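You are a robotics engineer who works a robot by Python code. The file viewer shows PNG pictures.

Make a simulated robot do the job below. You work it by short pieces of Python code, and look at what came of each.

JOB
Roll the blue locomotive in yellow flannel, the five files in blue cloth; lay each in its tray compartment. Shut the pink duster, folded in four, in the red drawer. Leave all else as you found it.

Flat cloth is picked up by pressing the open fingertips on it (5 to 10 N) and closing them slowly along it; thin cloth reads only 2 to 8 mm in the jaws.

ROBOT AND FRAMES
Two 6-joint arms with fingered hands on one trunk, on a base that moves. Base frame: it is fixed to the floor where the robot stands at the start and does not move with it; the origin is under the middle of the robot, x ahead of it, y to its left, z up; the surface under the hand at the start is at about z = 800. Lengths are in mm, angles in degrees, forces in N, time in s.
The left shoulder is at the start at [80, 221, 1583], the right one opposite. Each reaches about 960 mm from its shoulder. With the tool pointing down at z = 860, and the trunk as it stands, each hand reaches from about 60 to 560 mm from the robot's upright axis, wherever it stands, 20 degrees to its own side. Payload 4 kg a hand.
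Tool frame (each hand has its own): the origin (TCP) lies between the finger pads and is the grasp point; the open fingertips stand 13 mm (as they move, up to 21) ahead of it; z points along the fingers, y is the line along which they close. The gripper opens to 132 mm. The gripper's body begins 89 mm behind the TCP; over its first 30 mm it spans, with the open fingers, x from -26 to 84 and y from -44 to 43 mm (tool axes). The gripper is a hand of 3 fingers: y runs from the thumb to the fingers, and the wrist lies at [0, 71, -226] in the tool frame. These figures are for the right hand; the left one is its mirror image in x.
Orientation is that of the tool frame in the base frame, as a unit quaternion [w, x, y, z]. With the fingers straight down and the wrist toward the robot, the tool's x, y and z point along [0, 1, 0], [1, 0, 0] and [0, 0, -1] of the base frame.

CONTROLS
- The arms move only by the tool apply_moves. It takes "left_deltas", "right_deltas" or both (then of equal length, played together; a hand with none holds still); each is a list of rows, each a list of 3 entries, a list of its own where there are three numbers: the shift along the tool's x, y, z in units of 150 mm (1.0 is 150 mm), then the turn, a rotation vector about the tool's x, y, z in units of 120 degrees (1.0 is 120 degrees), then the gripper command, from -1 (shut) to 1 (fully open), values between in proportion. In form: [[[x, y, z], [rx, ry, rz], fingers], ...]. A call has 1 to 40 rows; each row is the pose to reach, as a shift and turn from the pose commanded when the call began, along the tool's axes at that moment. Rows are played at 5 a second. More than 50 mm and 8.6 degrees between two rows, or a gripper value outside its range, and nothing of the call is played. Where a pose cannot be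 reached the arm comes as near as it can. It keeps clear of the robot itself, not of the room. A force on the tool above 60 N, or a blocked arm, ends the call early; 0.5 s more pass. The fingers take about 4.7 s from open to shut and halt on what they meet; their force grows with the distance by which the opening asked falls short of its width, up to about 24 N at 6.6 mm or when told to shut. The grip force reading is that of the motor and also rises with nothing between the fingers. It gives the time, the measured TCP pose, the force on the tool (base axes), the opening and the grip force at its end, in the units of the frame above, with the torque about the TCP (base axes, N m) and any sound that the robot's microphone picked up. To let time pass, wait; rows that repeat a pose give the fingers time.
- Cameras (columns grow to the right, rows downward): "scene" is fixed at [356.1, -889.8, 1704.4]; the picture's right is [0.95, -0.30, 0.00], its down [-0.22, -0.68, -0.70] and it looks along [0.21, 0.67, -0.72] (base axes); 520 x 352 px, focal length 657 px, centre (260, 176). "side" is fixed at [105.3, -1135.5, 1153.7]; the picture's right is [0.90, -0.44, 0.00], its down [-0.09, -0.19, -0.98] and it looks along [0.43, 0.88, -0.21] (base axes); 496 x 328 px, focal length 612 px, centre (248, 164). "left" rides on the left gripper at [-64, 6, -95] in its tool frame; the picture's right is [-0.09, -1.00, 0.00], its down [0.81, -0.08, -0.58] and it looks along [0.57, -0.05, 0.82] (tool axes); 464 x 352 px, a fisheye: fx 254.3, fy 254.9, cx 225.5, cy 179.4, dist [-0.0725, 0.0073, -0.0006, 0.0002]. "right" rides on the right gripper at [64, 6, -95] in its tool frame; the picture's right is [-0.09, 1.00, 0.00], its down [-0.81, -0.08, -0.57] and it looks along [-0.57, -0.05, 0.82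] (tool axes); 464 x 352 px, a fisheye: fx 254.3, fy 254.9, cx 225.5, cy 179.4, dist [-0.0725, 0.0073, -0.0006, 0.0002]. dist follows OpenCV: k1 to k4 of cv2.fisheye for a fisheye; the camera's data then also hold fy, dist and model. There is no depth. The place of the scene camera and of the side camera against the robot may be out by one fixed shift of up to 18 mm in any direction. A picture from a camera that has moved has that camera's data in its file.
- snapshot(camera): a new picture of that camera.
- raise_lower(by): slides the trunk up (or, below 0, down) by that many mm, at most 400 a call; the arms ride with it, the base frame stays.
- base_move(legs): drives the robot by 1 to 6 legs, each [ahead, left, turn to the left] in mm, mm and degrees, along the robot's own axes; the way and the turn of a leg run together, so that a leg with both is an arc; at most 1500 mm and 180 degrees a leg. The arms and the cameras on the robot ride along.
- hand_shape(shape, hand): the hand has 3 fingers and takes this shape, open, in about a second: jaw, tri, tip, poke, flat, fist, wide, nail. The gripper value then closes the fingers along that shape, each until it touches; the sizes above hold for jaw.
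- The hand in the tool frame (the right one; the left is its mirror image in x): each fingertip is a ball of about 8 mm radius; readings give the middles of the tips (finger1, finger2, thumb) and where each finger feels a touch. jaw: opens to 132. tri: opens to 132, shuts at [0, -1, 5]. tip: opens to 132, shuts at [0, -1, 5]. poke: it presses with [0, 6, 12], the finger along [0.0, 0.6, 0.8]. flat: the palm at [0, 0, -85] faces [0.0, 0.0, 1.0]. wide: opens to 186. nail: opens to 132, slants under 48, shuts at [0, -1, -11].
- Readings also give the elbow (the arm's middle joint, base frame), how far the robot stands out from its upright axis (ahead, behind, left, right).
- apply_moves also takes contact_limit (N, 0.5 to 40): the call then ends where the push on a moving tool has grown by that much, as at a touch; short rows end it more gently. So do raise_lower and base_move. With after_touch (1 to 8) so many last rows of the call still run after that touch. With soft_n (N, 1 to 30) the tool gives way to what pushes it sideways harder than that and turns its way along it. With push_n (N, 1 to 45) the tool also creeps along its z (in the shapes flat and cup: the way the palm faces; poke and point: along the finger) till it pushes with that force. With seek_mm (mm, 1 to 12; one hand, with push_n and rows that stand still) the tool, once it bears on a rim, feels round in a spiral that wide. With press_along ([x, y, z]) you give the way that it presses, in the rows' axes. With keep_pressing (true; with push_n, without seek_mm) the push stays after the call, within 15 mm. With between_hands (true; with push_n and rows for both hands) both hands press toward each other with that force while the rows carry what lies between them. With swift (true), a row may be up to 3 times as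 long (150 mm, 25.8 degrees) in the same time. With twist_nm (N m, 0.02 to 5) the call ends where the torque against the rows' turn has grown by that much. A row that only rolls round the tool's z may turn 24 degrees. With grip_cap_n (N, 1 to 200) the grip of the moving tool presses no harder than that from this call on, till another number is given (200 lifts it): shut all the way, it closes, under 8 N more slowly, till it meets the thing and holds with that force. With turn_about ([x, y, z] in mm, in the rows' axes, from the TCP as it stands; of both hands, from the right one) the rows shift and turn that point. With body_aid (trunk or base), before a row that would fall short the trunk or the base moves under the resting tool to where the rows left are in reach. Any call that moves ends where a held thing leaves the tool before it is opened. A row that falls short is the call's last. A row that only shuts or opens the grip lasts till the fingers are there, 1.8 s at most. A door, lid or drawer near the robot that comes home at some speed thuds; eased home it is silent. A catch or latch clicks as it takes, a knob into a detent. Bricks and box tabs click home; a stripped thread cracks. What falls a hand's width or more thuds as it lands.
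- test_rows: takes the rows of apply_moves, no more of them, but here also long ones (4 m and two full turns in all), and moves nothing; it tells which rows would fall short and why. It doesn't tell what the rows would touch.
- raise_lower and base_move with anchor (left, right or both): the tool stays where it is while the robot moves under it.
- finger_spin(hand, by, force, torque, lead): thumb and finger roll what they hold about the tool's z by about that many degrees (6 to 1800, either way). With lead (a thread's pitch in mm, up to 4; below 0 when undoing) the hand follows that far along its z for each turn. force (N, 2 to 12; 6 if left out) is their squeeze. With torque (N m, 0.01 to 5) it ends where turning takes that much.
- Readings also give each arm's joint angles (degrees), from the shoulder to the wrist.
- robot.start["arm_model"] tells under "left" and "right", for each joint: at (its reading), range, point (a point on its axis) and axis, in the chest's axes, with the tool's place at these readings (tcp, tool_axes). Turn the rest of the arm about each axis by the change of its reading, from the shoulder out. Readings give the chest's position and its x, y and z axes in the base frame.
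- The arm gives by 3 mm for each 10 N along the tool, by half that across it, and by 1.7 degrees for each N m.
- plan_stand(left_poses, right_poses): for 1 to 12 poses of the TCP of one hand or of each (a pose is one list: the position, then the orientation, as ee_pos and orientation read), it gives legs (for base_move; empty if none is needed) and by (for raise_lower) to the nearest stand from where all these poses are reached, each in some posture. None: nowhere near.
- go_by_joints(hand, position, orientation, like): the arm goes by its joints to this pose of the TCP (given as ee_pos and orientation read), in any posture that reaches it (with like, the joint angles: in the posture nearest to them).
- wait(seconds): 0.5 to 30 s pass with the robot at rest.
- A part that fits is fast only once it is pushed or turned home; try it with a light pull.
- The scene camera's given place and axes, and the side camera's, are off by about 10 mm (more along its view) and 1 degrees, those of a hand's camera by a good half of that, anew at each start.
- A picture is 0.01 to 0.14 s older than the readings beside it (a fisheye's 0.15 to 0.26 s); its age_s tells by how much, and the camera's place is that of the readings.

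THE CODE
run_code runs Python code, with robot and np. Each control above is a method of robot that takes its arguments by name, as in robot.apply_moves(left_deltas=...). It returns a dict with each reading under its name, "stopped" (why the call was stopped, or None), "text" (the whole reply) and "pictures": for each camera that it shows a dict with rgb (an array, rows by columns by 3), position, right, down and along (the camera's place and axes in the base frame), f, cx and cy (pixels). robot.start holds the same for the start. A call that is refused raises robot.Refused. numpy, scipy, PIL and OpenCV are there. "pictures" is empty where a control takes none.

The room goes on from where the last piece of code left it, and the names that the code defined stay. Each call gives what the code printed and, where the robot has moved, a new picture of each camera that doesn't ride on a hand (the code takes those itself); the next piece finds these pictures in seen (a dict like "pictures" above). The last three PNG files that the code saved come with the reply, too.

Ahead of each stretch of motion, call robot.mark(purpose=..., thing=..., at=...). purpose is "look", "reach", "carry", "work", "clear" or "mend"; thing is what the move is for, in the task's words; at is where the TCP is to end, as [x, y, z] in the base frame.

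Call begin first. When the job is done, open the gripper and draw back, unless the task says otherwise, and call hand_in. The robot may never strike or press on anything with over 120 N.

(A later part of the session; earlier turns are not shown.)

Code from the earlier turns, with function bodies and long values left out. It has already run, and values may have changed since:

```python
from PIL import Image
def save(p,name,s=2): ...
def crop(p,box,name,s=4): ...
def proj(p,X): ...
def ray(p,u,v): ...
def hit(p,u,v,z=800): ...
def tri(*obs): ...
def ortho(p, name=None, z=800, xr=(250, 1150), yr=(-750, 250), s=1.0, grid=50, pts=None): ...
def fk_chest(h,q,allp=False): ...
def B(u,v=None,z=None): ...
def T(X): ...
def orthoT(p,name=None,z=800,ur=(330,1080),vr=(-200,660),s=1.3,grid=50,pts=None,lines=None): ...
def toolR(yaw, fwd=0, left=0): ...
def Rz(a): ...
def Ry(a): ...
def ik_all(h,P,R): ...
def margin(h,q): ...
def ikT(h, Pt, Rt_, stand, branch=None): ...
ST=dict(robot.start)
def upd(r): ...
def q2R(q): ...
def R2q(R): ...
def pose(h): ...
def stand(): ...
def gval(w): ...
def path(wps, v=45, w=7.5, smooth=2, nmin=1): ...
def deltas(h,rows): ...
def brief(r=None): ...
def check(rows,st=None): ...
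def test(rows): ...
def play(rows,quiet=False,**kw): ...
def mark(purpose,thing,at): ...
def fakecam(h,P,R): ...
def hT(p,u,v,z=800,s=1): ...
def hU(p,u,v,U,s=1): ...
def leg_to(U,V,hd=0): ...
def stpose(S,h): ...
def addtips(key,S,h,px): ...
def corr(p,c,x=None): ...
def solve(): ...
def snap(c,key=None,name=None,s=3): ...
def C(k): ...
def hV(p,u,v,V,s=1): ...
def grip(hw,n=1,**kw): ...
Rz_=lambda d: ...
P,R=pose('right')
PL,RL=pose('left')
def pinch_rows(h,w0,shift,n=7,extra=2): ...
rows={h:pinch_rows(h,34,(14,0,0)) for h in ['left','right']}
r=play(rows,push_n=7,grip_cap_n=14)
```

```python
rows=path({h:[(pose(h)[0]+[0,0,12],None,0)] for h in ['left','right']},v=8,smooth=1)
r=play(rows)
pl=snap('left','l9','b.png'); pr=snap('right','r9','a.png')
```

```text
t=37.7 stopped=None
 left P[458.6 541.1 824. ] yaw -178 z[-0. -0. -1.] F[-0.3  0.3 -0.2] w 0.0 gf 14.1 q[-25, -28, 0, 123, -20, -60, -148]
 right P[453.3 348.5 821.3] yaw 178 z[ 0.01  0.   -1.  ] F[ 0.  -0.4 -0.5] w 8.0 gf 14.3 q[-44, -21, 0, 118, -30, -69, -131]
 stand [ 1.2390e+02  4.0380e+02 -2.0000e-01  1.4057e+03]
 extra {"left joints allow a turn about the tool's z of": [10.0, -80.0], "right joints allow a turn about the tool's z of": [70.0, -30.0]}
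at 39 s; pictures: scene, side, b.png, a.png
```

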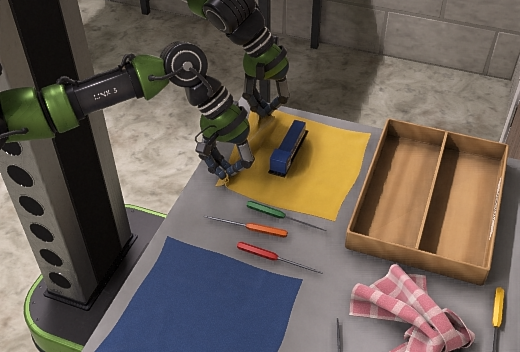

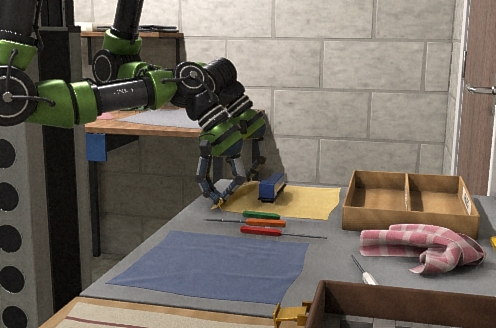

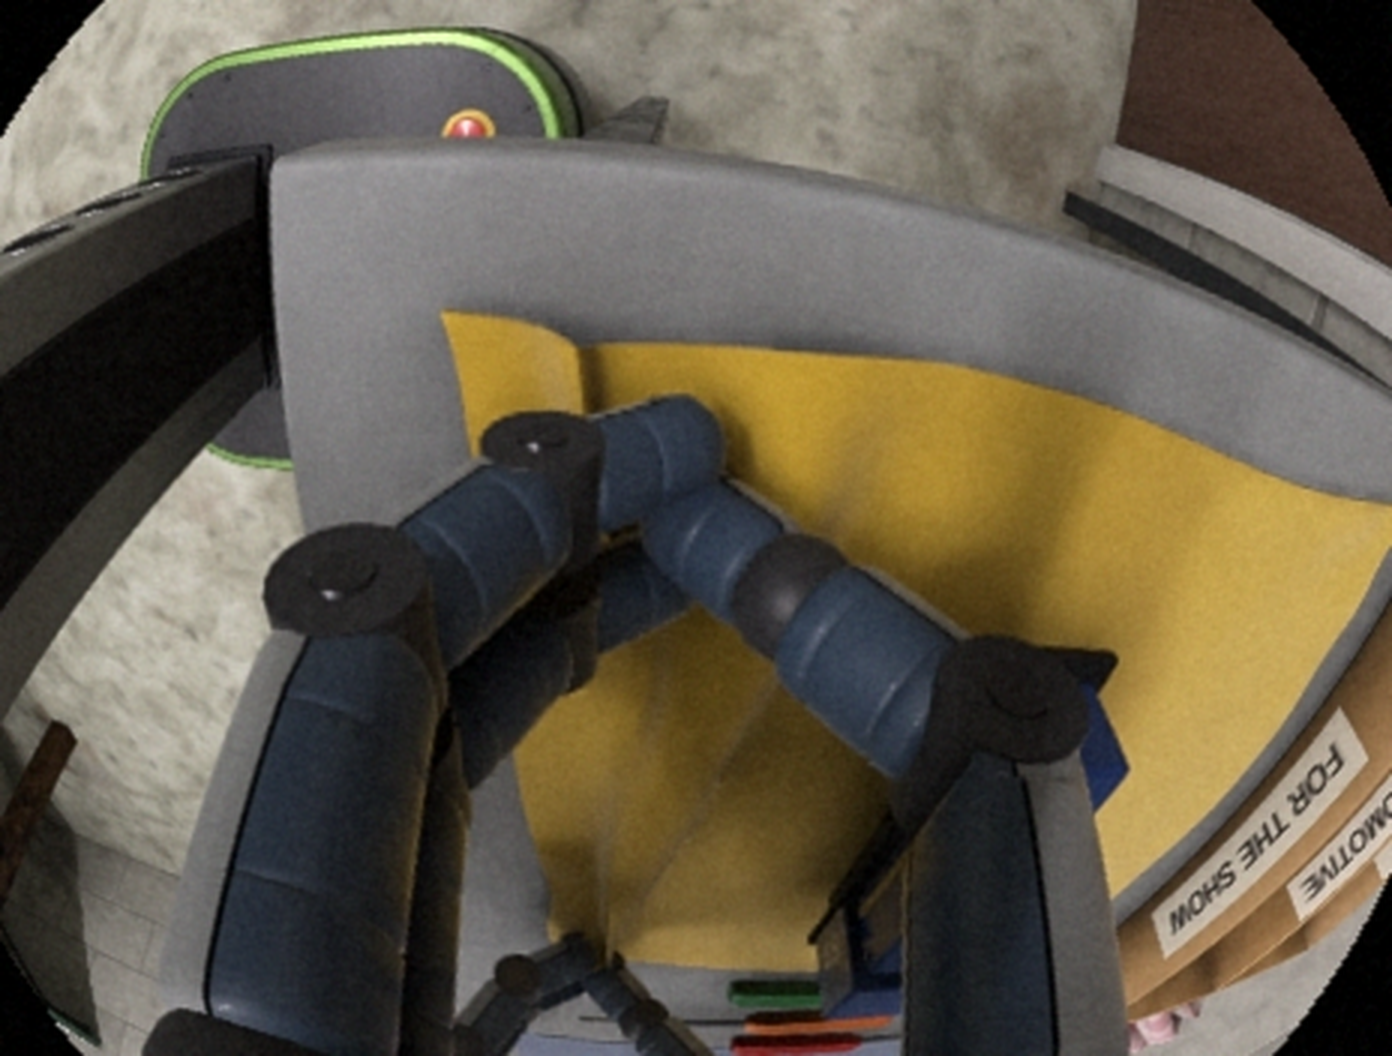

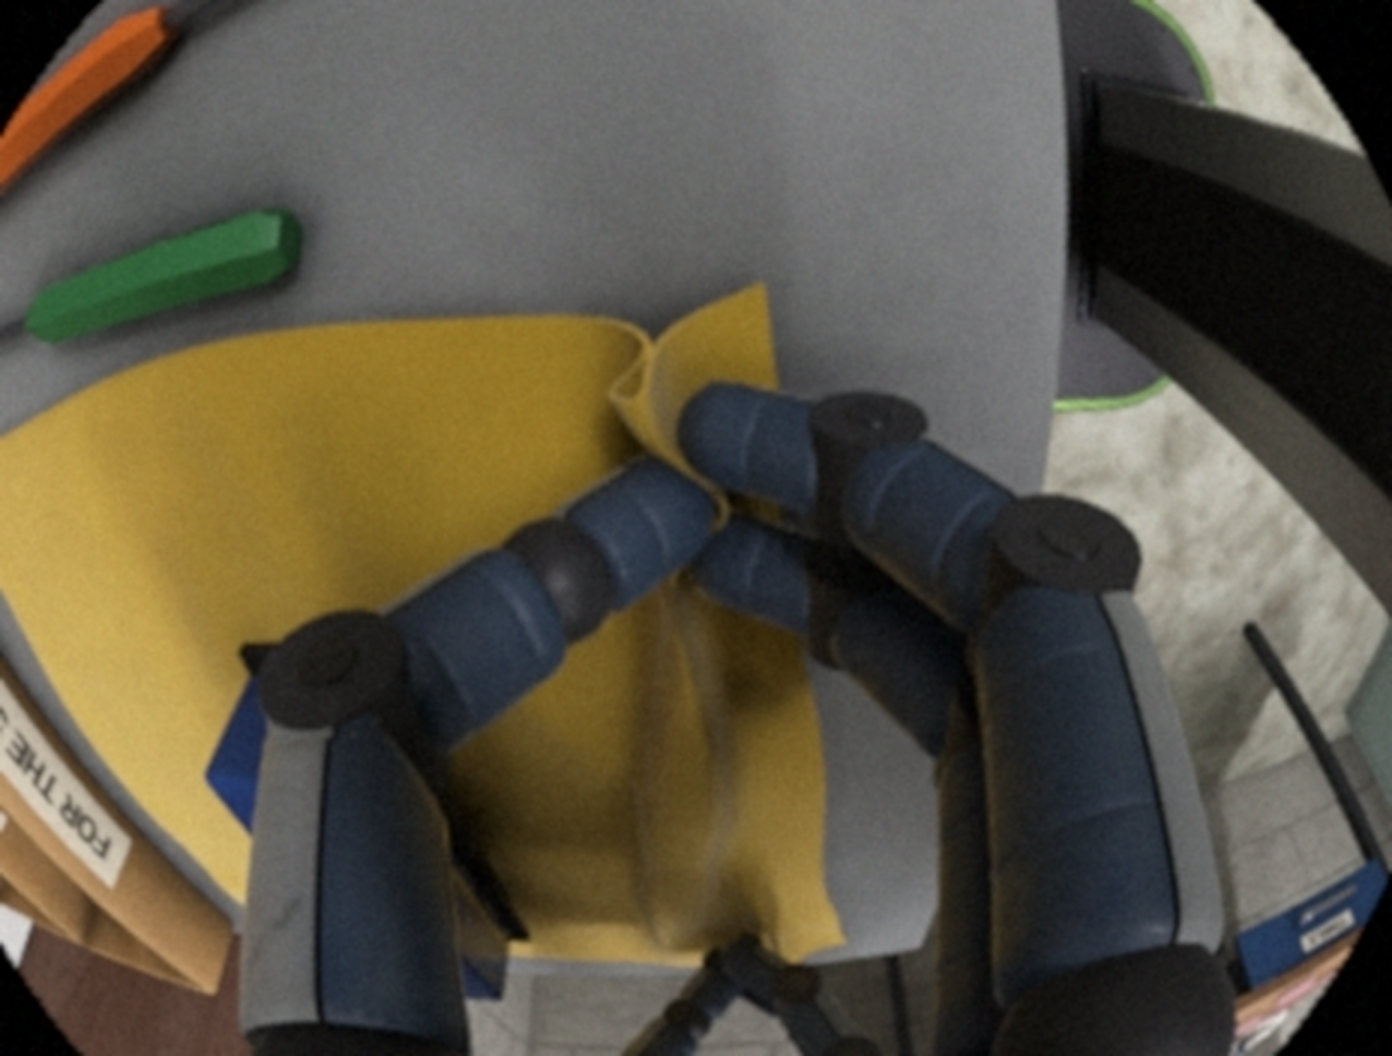

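```python
print([hT(pl,u,v,803,3) for u,v in [(442,311),(468,450),(515,765),(547,900)]])
e=hT(pl,468,450,803,3)
mark('mend','pinch the near edge of the yellow flannel anew',(e[0]+34,540,815))
rows=path({'left':[((e[0]+35,540,826),toolR(-178,-3),38)]},v=8,smooth=1,nmin=6)
r=play(rows); print(ST['left_fingertips'])
pl=snap('left','l10','b.png'); orthoT(pl,'c.png',z=803,ur=(360,600),vr=(380,610),s=3,grid=20)
```

```text
[array([418.2, 564.5, 803. ]), array([422.9, 538.6, 803. ]), array([430.7, 449.3, 803. ]), array([438.5, 371.7, 803. ])]
t=40.4 stopped=None
 left P[457.8 539.5 826.1] yaw -178 z[-0.05 -0.   -1.  ] F[ 0.1  0.1 -0.4] w 37.1 gf 0.0 q[-24, -26, 0, 123, -17, -64, -152]
 right P[453.8 348.8 821. ] yaw 178 z[ 0.01  0.   -1.  ] F[-0.1  0.1 -0.3] w 8.0 gf 14.4 q[-44, -21, 0, 118, -30, -69, -131]
 stand [ 1.2400e+02  4.0380e+02 -2.0000e-01  1.4057e+03]
 extra {"left joints allow a turn about the tool's z of": [10.0, -80.0]}
[[-12.4, 27.0, 4.7], [12.4, 26.2, 5.0], [0.7, -28.1, 4.2]]
at 40 s; pictures: scene, side, b.png, c.png
```

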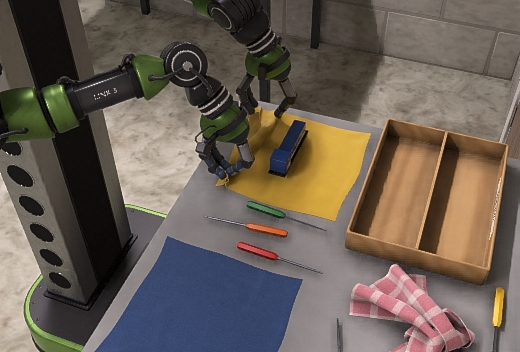

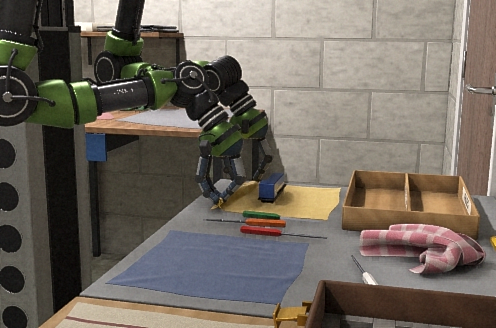

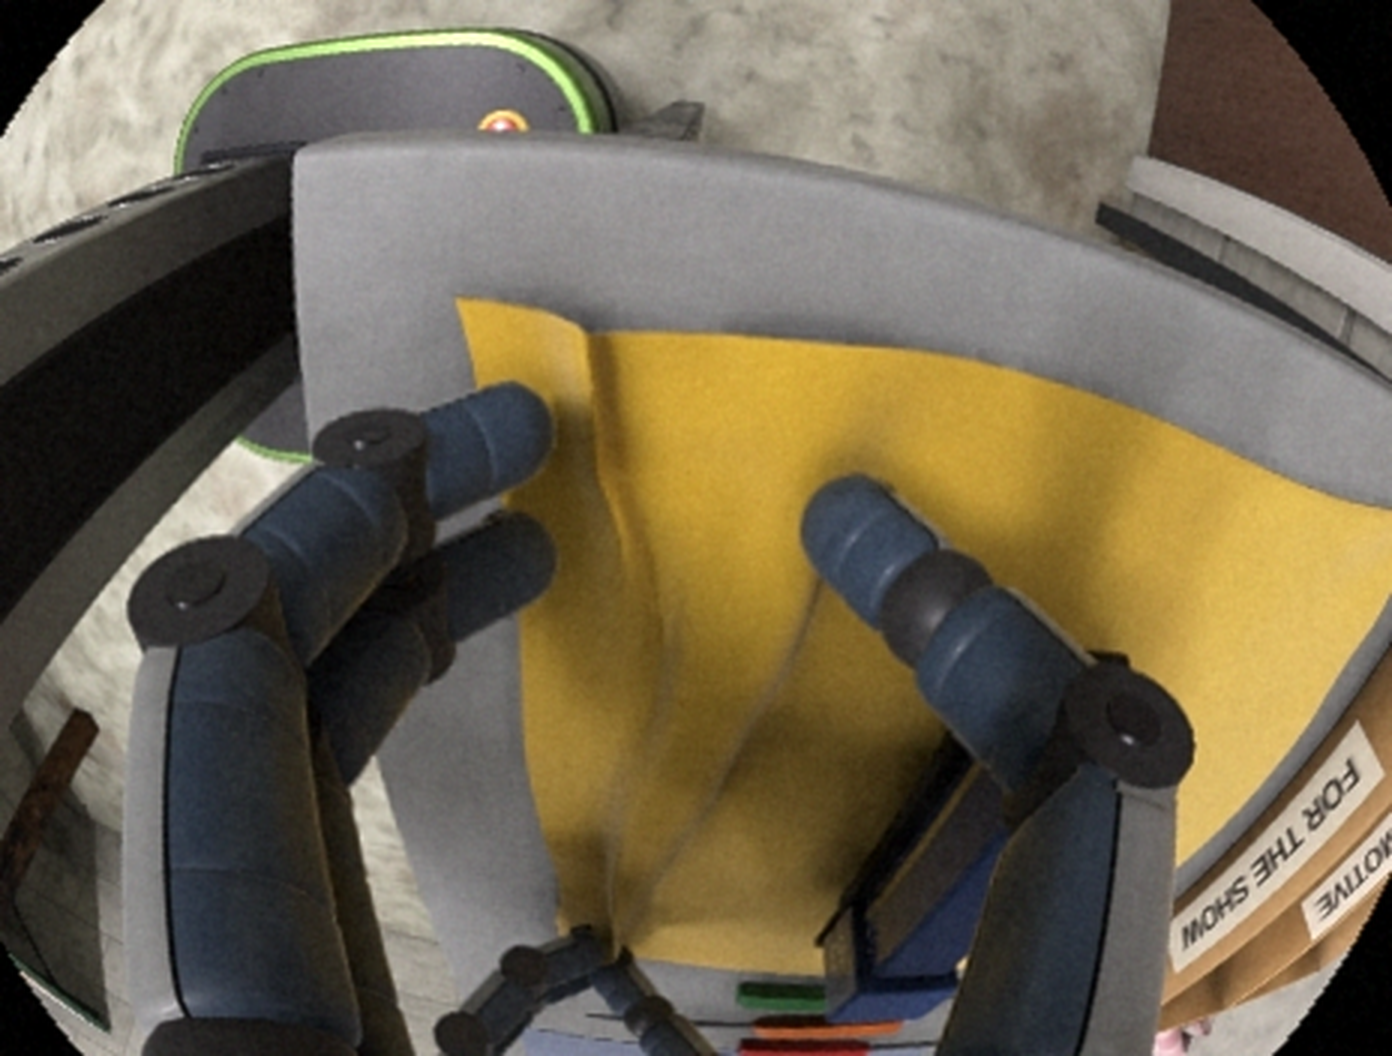

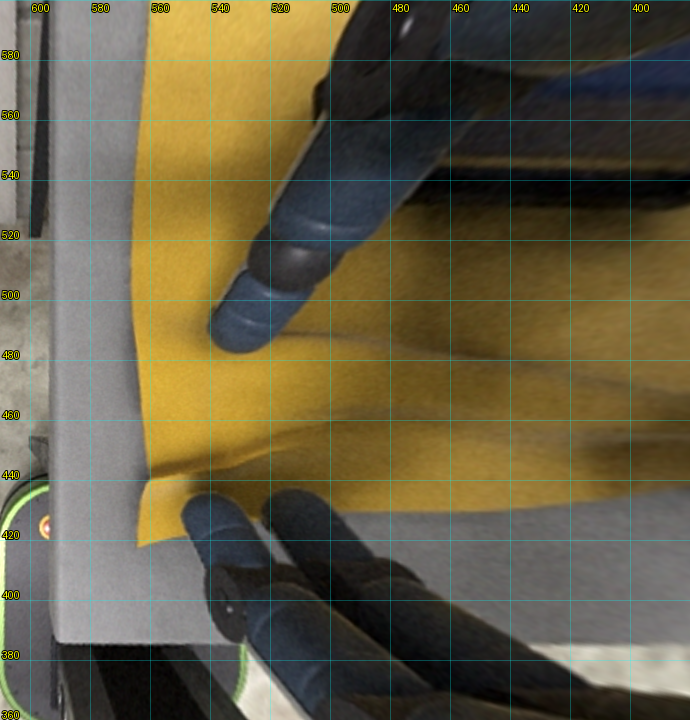

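```python
P,R=pose('left')
r=play({'left':[(P+[-1,0,-4],R,38),(P+[-2,0,-8],R,38)]},quiet=True)
r=grip({'left':38},4,push_n=7); print(ST['left_torque'],T(ST['left_torque']).round(2))
r=play({'left':pinch_rows('left',38,(4,0,0),n=8)},push_n=7,grip_cap_n=14)
print(ST['left_fingertips'])
pl=snap('left','l11','b.png')
```

```text
t=42.2 stopped=None
 left P[456.4 540.  815.7] yaw -178 z[-0.04 -0.   -1.  ] F[0.2 0.8 7.3] w 37.4 gf 0.1 q[-24, -27, 0, 121, -18, -62, -150]
 right P[453.4 348.8 820.9] yaw 178 z[ 0.01  0.   -1.  ] F[-0.  -0.1 -0.2] w 8.0 gf 14.0 q[-44, -21, 0, 118, -30, -69, -131]
 stand [ 1.2360e+02  4.0380e+02 -2.0000e-01  1.4058e+03]
 extra {'left_mean force': [0.48, 0.33, 4.64], 'right_mean force': [-0.01, -0.03, -0.27], "left joints allow a turn about the tool's z of": [10.0, -80.0]}
[-0.11, -0.23, 0.03] [ 0.06 -0.25  0.03]
t=46.8 stopped=None
 left P[459.9 539.7 811.9] yaw -178 z[-0.05 -0.   -1.  ] F[-1.  -1.3  5.9] w 7.0 gf 13.9 q[-23, -26, 0, 120, -17, -61, -151]
 right P[453.4 348.7 821.1] yaw 178 z[ 0.01  0.   -1.  ] F[ 0.2  0.3 -0.2] w 8.0 gf 13.4 q[-44, -21, 0, 118, -30, -69, -131]
 stand [ 1.2340e+02  4.0350e+02 -2.0000e-01  1.4057e+03]
 extra {'left_mean force': [-1.28, 0.5, 7.16], 'right_mean force': [0.03, 0.13, -0.19], "left joints allow a turn about the tool's z of": [10.0, -80.0]}
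[[-11.9, 6.6, 3.4], [11.9, 6.1, 2.3], [-0.4, -4.1, 0.1]]
at 47 s; pictures: scene, side, b.png
```

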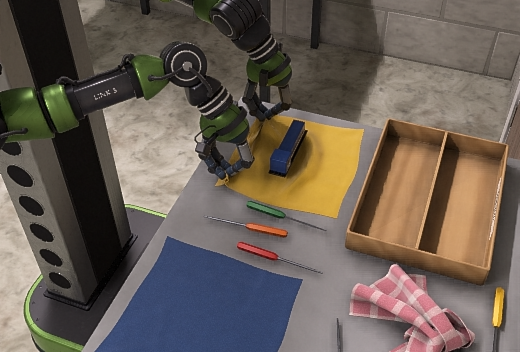

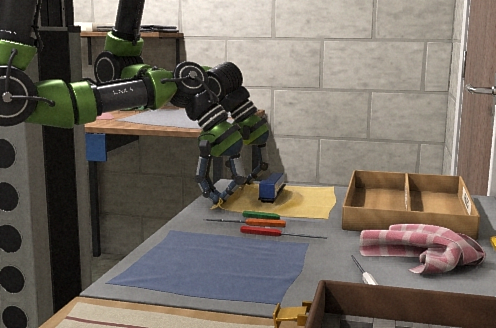

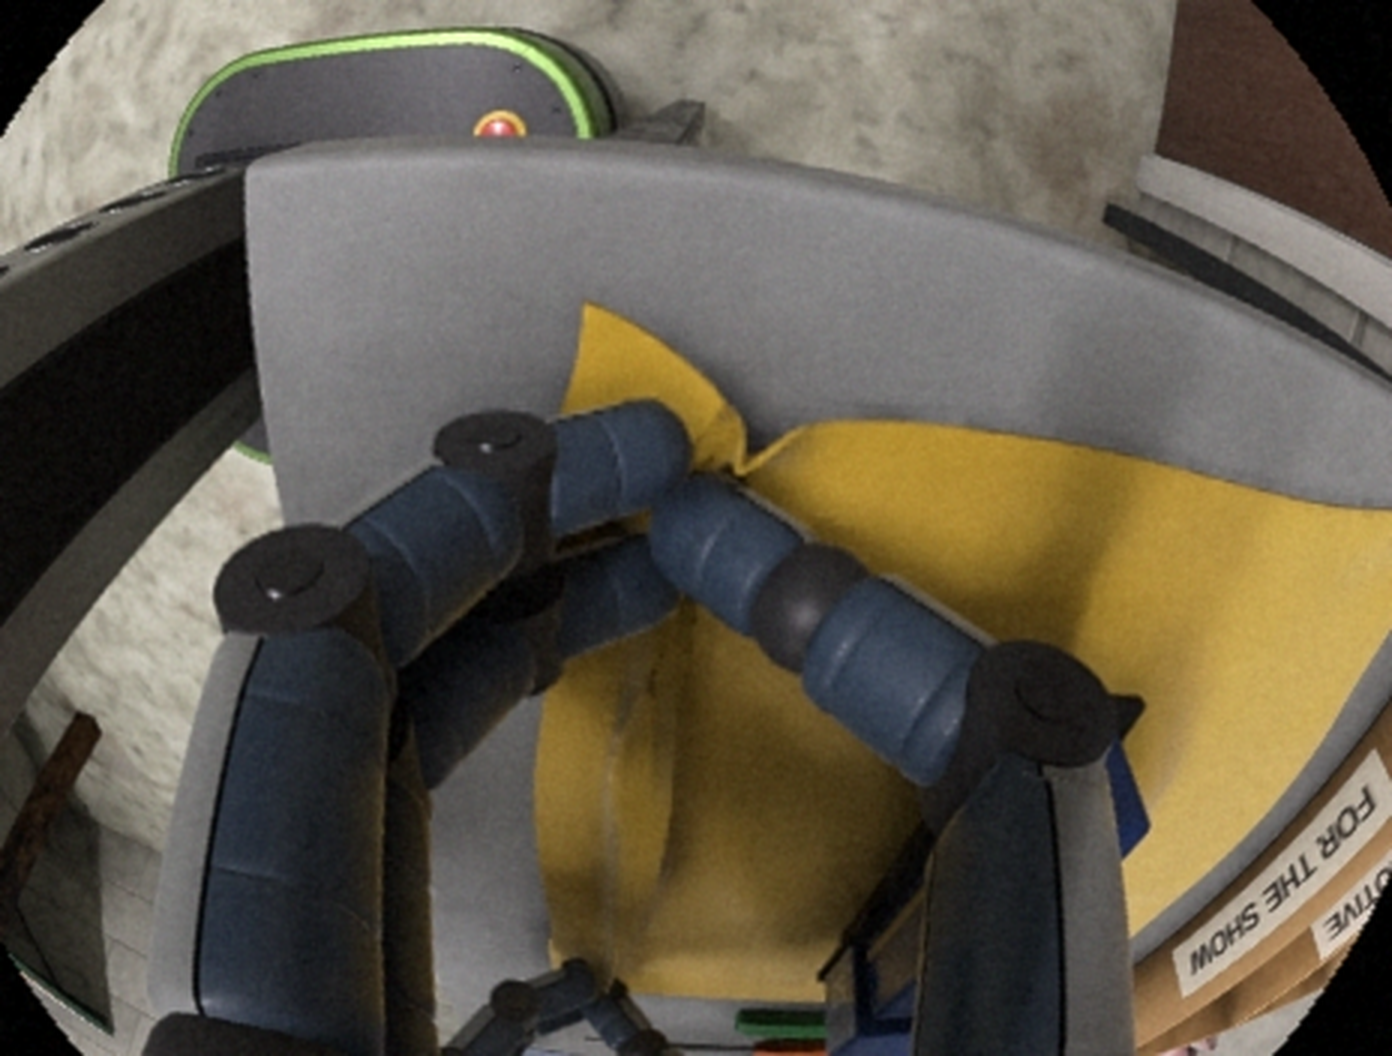

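```python
ps=snap('scene','s11'); pd=snap('side','d11'); pr=snap('right','r11')
def side_by(ims,name):
    I=Image.new('RGB',(sum(i.width for i in ims),max(i.height for i in ims))); x=0
    for i in ims: I.paste(i,(x,0)); x+=i.width
    I.save(name)
def cropI(p,box,s=4):
    im=Image.fromarray(np.asarray(p['rgb']).astype(np.uint8)).crop(box); return im.resize((im.width*s,im.height*s),Image.BICUBIC)
side_by([orthoT(ps,z=802,ur=(380,720),vr=(280,610),s=2.2,grid=20),orthoT(ps,z=816,ur=(380,720),vr=(280,610),s=2.2,grid=20)],'a.png')
cropI(pd,(180,130,360,240),7).save('b.png')
print([hT(pl,u,v,816,3) for u,v in [(1142,700),(820,975)]])
```

```text
[array([558., 517., 816.]), array([526. , 381.4, 816. ])]
at 47 s; pictures: a.png, b.png
```

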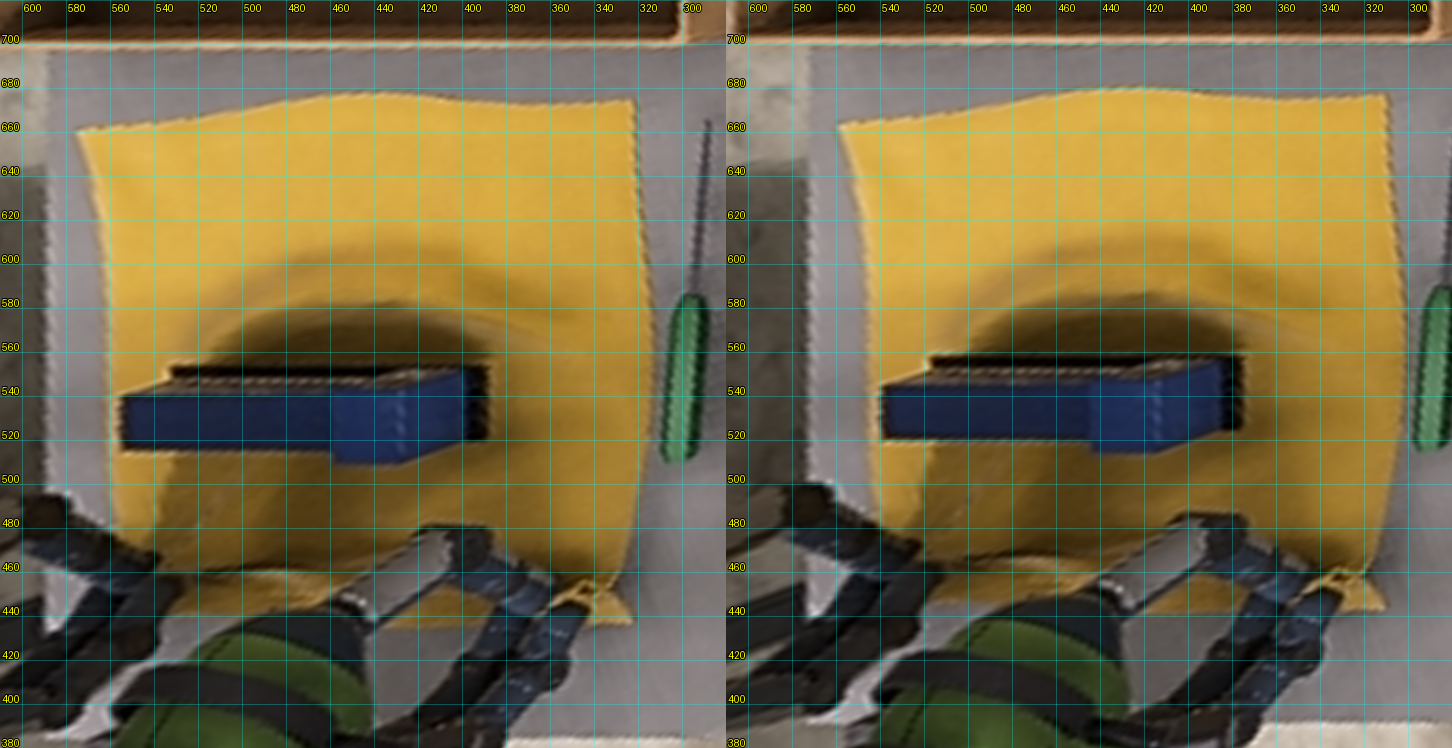

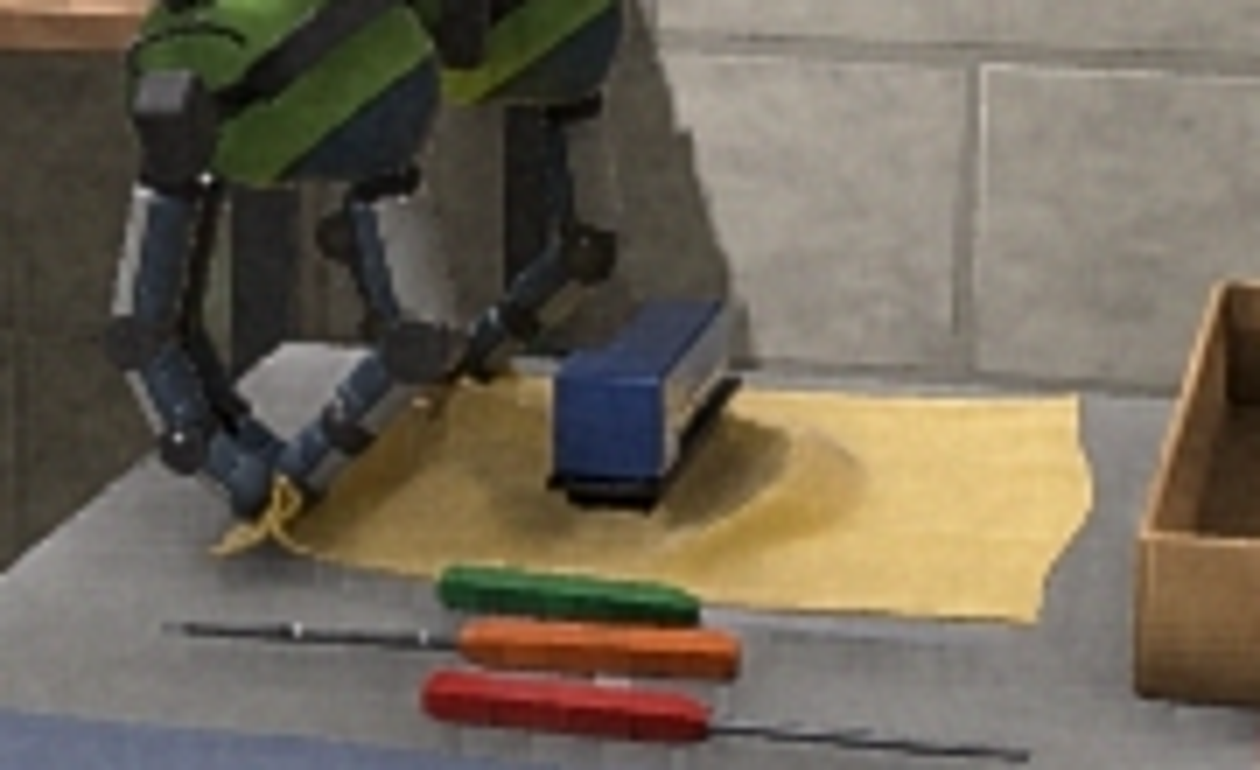

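```python
arc=[(460,840,-4),(487,868,-12),(522,881,-22),(550,874,-32),(566,856,-40)]
wps={h:[((u+du,V,z),toolR(yaw,f),0) for u,z,f in arc] for h,V,yaw,du in [('left',540,-178,2),('right',349,178,0)]}
rows=path(wps,v=13); check(rows); r=test(rows)
if 'fall short' not in r['text']:
    mark('work','roll the near edge of the yellow flannel over the locomotive',(566,349,856))
    r=play(rows)
    pl=snap('left','l12','b.png'); pr=snap('right','r12','a.png'); ps=snap('scene','s12'); pd=snap('side','d12')
    side_by([cropI(ps,(190,70,390,240),4),cropI(pd,(190,120,360,240),5)],'c.png')
```

```text
left n 15 min margin 4.1 end q [-11, 13, 0, 87, -1, -100, -168]
right n 15 min margin 13.4 end q [-20, 17, 0, 82, -1, -99, -159]
every row is in reach
left fingertips at the last pose, as now bent (base frame): [[783.0, 77.0, 856.0], [769.0, 57.0, 855.0], [784.0, 61.0, 851.0]]
right fingertips at the last pose, as now bent (base frame): [[647.0, -89.0, 858.0], [663.0, -71.0, 857.0], [663.0, -87.0, 853.0]]
t=48.1 stopped=stopped in row 5 (left hand): the held thing left the tool; the commanded pose is now the measured one
 left P[468.  540.1 843.4] yaw -178 z[-0.1   0.   -0.99] F[-0.4 -0.1 -0.3] w 0.0 gf 13.9 q[-22, -23, 0, 124, -14, -70, -155]
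 right P[466.6 349.1 846.2] yaw 178 z[-0.1  -0.   -0.99] F[-0.2 -0.4  0.2] w 8.0 gf 14.0 q[-38, -16, 0, 120, -22, -77, -141]
 stand [ 1.2470e+02  4.0390e+02 -2.0000e-01  1.4057e+03]
 extra {"left joints allow a turn about the tool's z of": [10.0, -70.0], "right joints allow a turn about the tool's z of": [60.0, -20.0], 'stopped in row 5 (left hand)': 'the held thing left the tool; the commanded pose is now the measured one'}
at 48 s; pictures: scene, side, b.png, a.png, c.png
```

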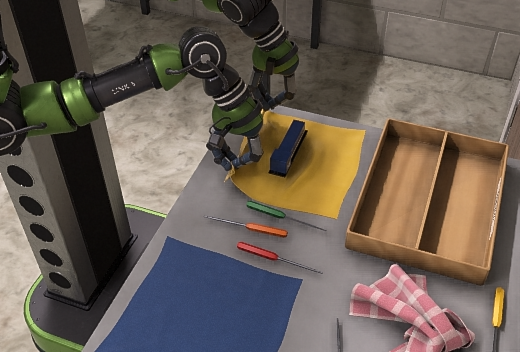

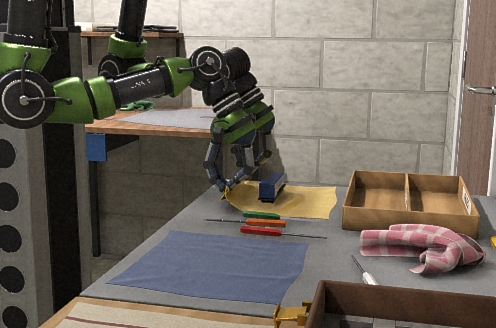

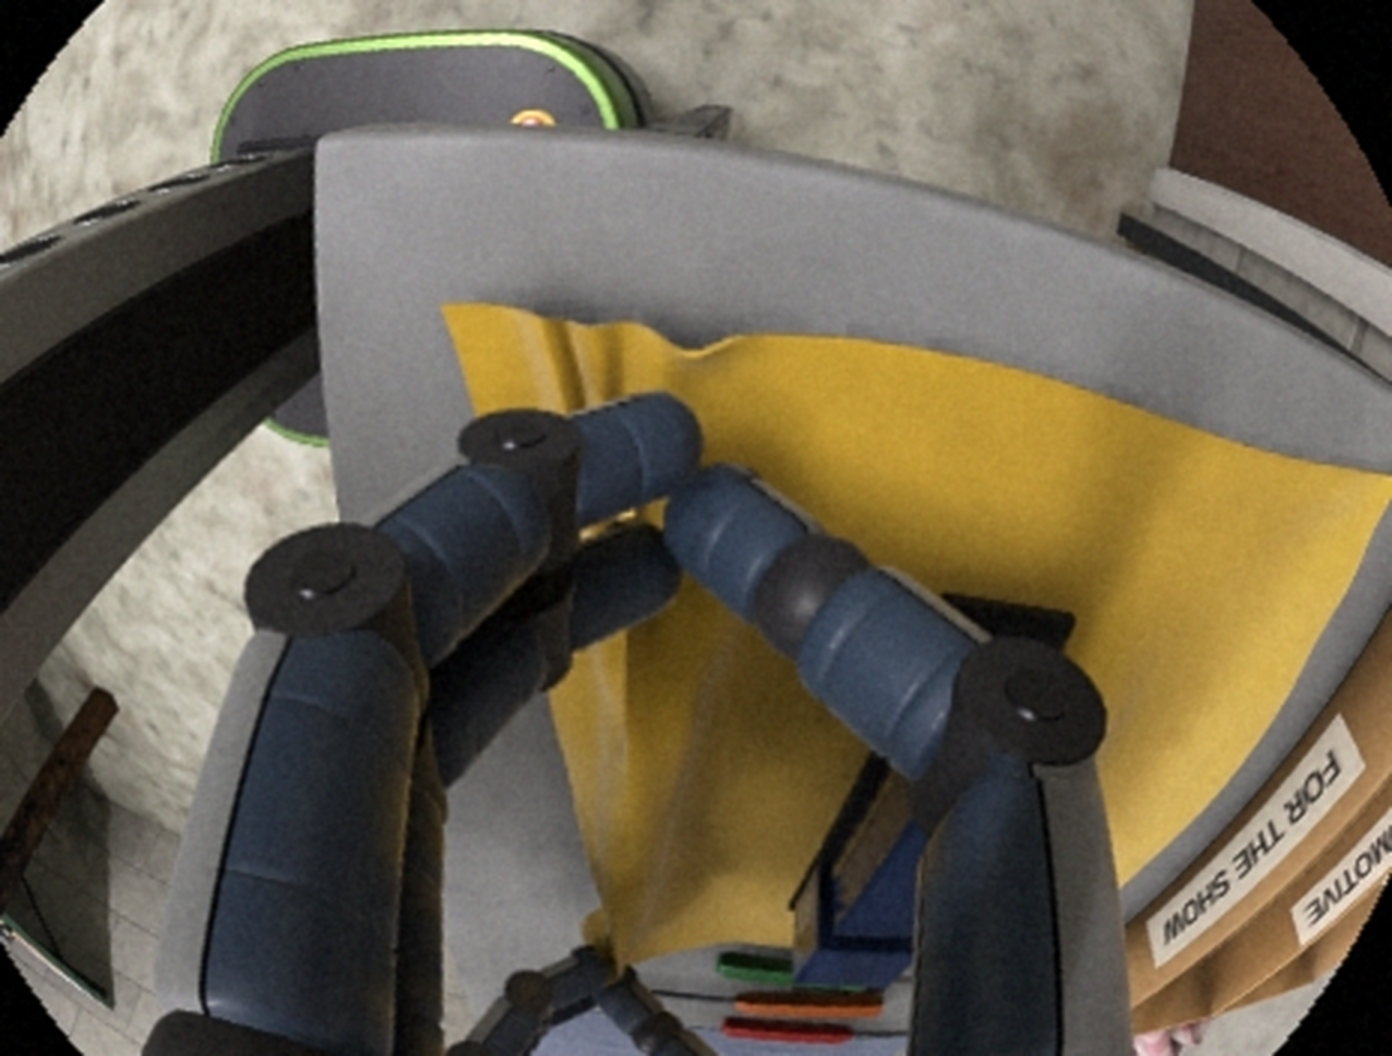

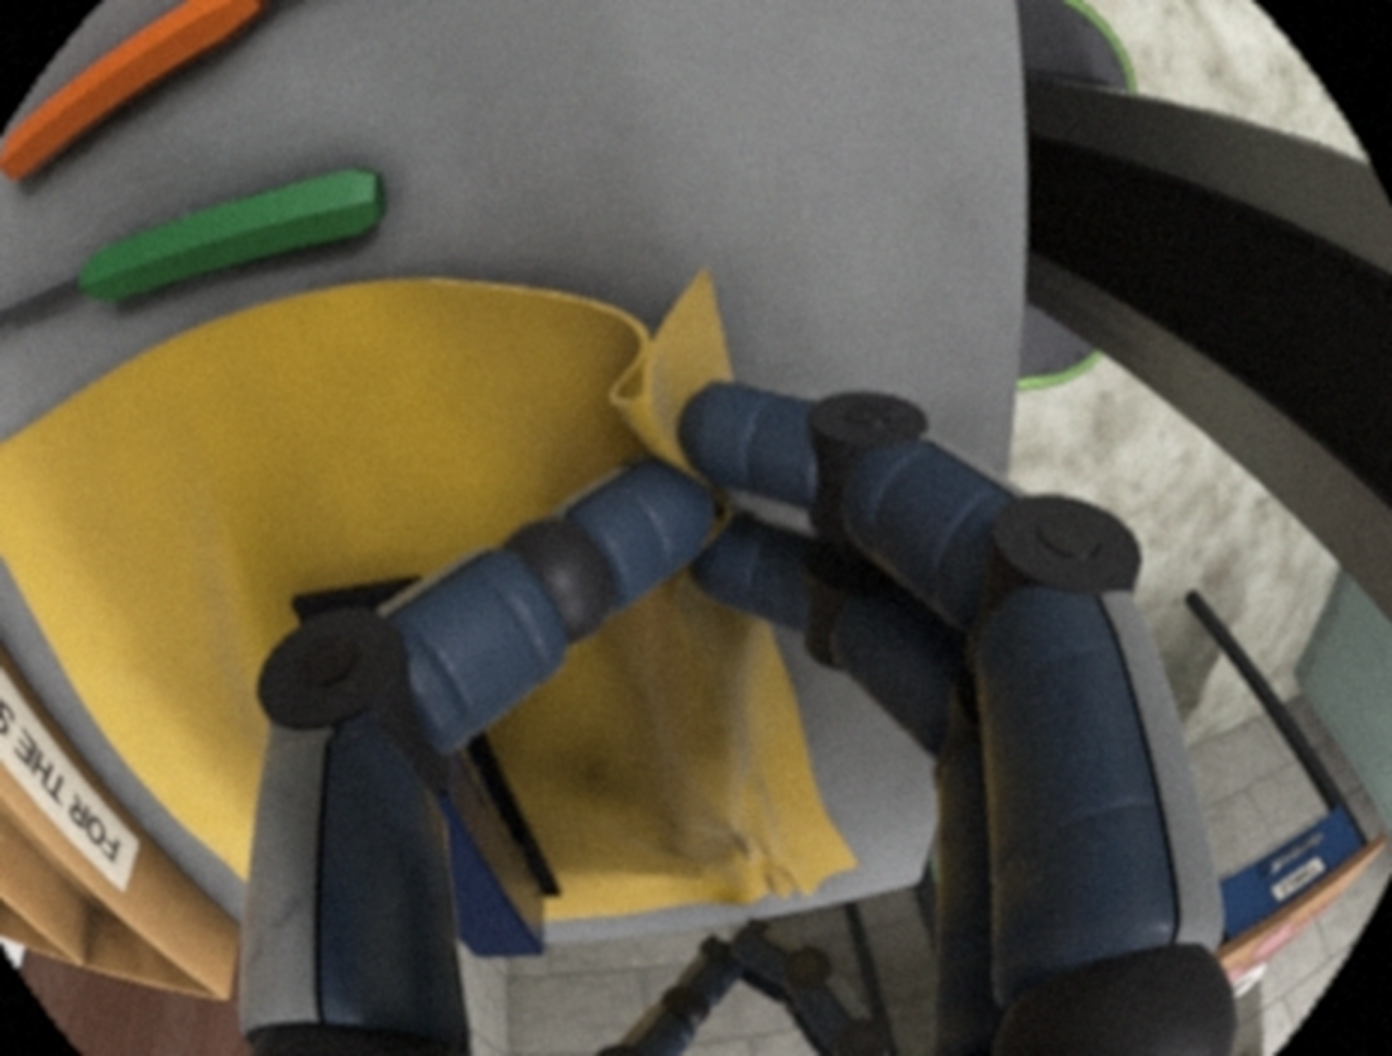

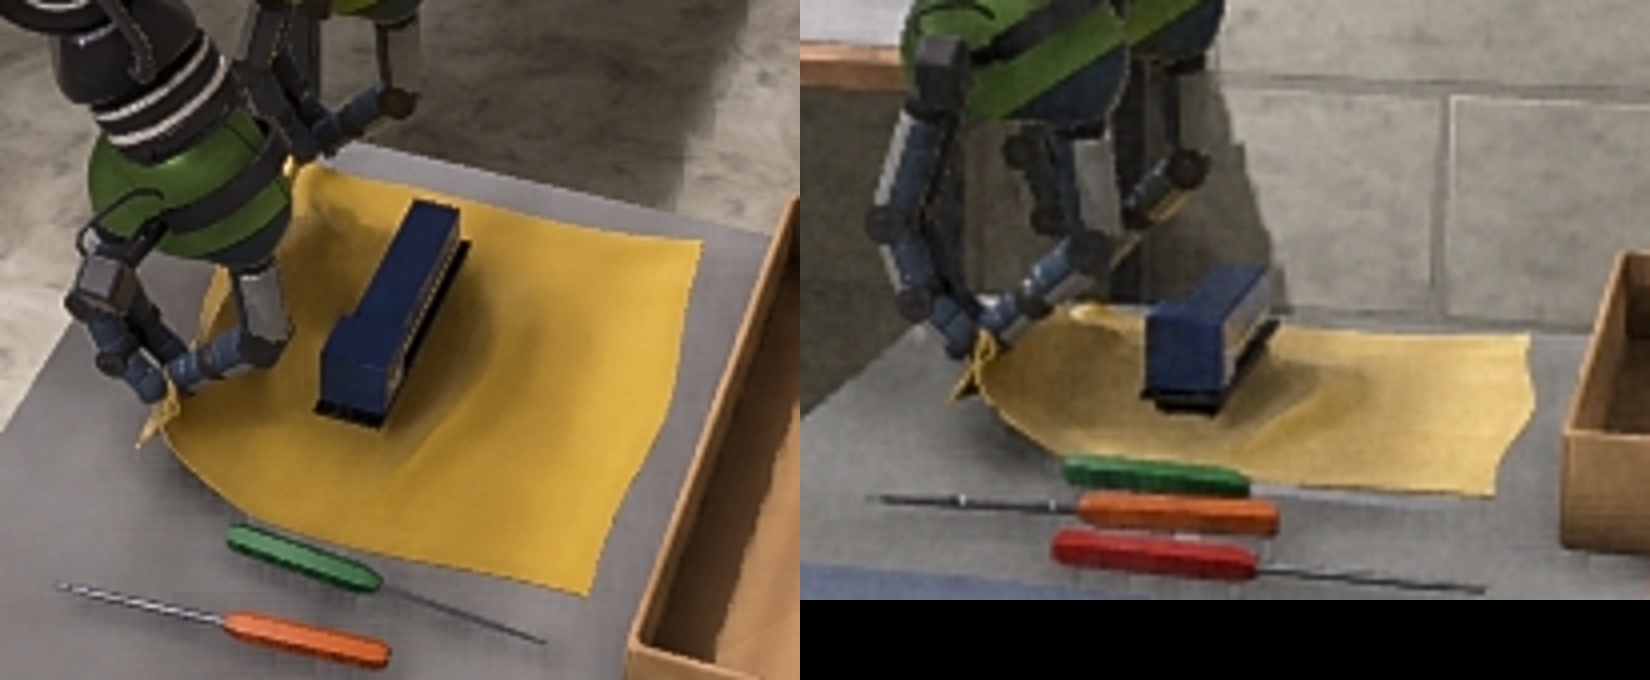

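```python
side_by([orthoT(pl,z=803,ur=(380,580),vr=(400,610),s=3.3,grid=20),orthoT(pr,z=803,ur=(380,580),vr=(400,610),s=3.3,grid=20)],'c.png')
print(tri((pl,442/3,304/3),(pr,857/3,864/3)),T(tri((pl,442/3,304/3),(pr,857/3,864/3))[0]))
```

```text
(array([672.7, 170.1, 801.2]), array([0.7, 0.7])) [415.73868975 555.5363551  801.2       ]
at 48 s; pictures: c.png
```

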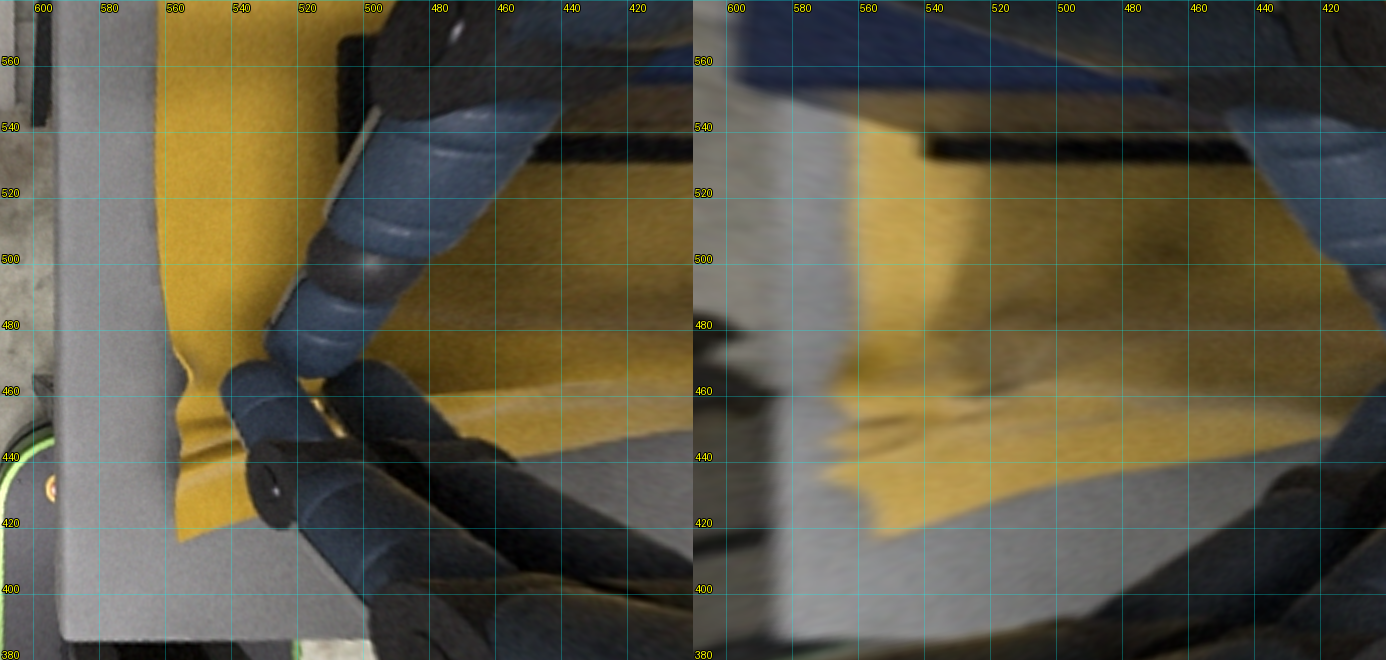

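```python
mark('mend','pinch the near edge of the yellow flannel anew',(459,536,815))
Rl=toolR(-171,-0.8)
rows=path({'left':[((459,536,830),Rl,42),((459,536,818),Rl,42)]},v=[4,6],smooth=1,nmin=8)
r=play(rows,quiet=True)
r=grip({'left':42},4,push_n=9); print(T(ST['left_torque']).round(2),ST['left_fingertips'])
pl=snap('left','l13','b.png')
```

```text
t=51.8 stopped=None
 left P[459.1 535.6 814.8] yaw -171 z[-0.01  0.   -1.  ] F[-0.4  2.  10.7] w 41.6 gf 0.0 q[-28, -26, 0, 121, -26, -64, -138]
 right P[465.8 349.1 846.4] yaw 178 z[-0.1  -0.   -0.99] F[-0.4 -0.2  0.2] w 8.0 gf 14.2 q[-38, -16, 0, 120, -22, -77, -141]
 stand [ 1.2340e+02  4.0390e+02 -2.0000e-01  1.4058e+03]
 extra {'left_mean force': [0.37, 1.36, 6.97], 'right_mean force': [-0.22, 0.09, 0.14], "left joints allow a turn about the tool's z of": [20.0, -80.0]}
[ 0.04 -0.16  0.04] [[-11.6, 29.1, 5.3], [12.1, 28.4, 5.0], [-0.1, -30.0, 4.0]]
at 52 s; pictures: scene, side, b.png
```

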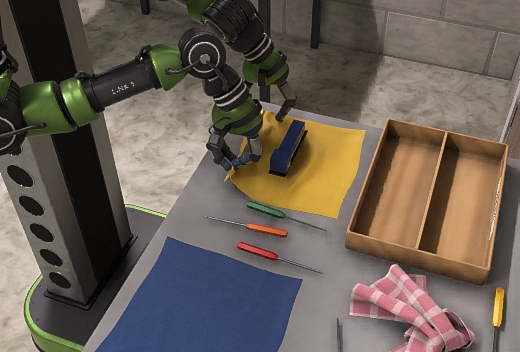

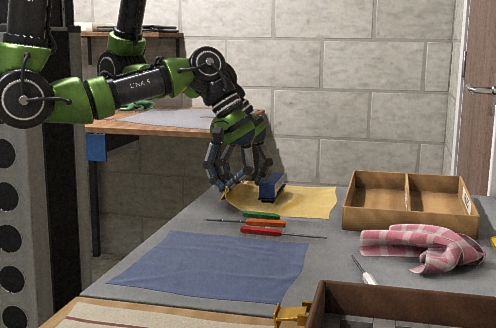

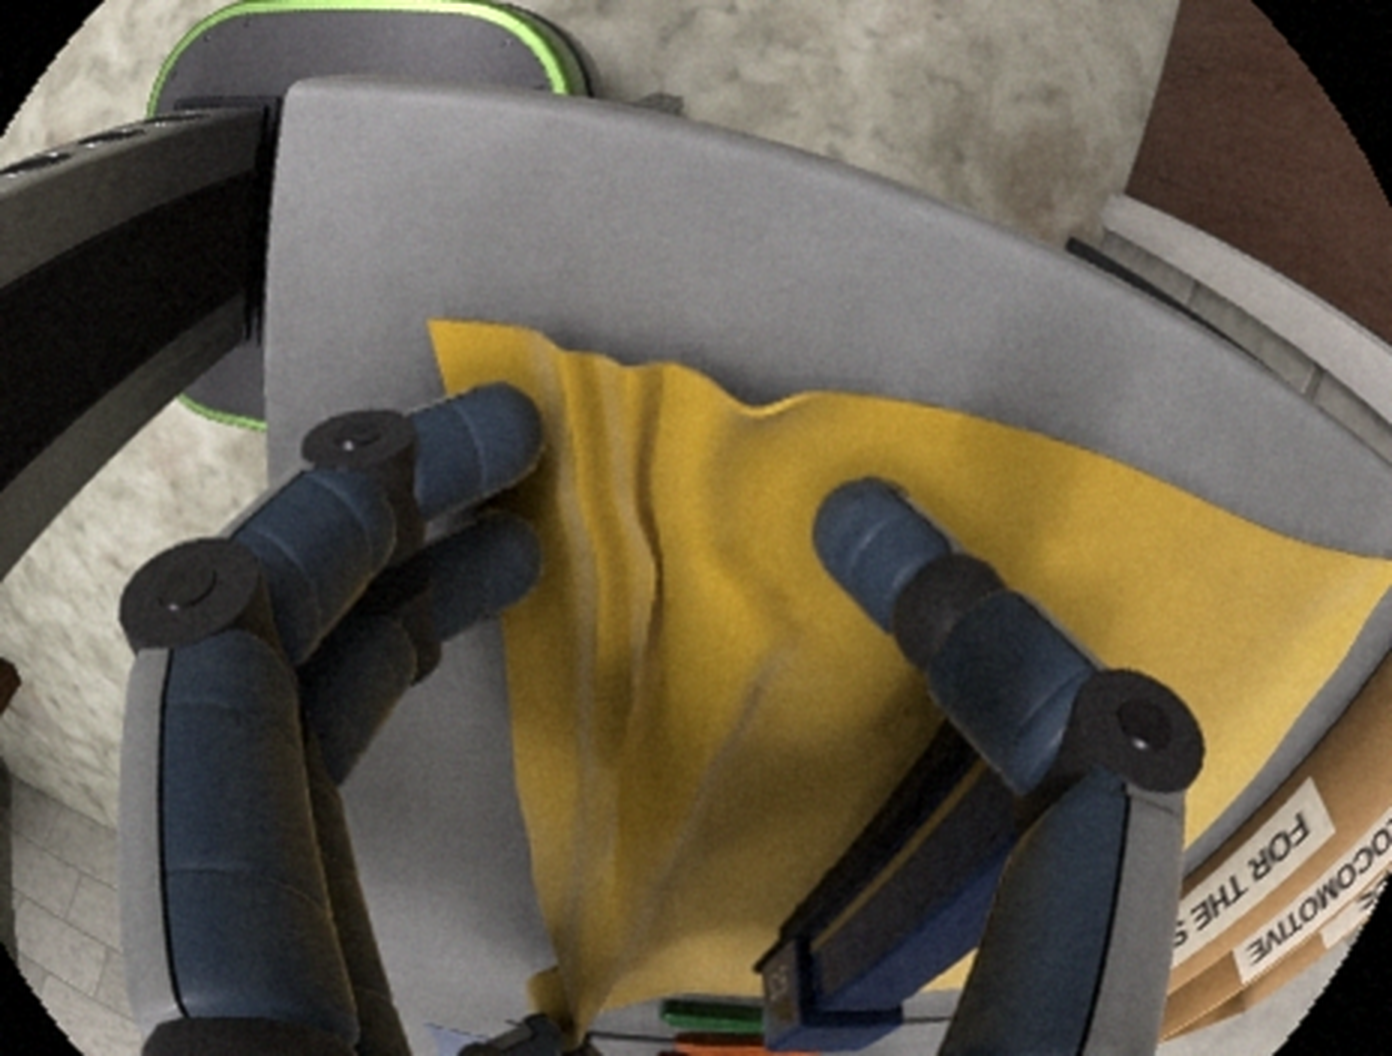

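```python
r=play({'left':pinch_rows('left',42,(7,1,0),n=9)},push_n=8,grip_cap_n=14)
print(ST['left_fingertips'])
pl=snap('left','l14','b.png')
```

```text
t=56.2 stopped=None
 left P[466.2 536.4 814.9] yaw -171 z[-0.01  0.   -1.  ] F[-1.9 -0.   9.9] w 0.0 gf 13.5 q[-27, -25, 0, 120, -25, -64, -139]
 right P[465.9 349.1 846.6] yaw 178 z[-0.1  -0.   -0.99] F[-0.1 -0.2 -0.1] w 8.0 gf 14.4 q[-38, -16, 0, 120, -22, -77, -141]
 stand [ 1.2350e+02  4.0370e+02 -2.0000e-01  1.4058e+03]
 extra {'left_mean force': [-1.08, 1.19, 7.76], 'right_mean force': [0.0, 0.15, -0.16], "left joints allow a turn about the tool's z of": [20.0, -80.0]}
[[-11.3, 3.8, 5.8], [12.3, 3.8, 5.0], [-0.3, -7.1, 3.9]]
at 56 s; pictures: scene, side, b.png
```

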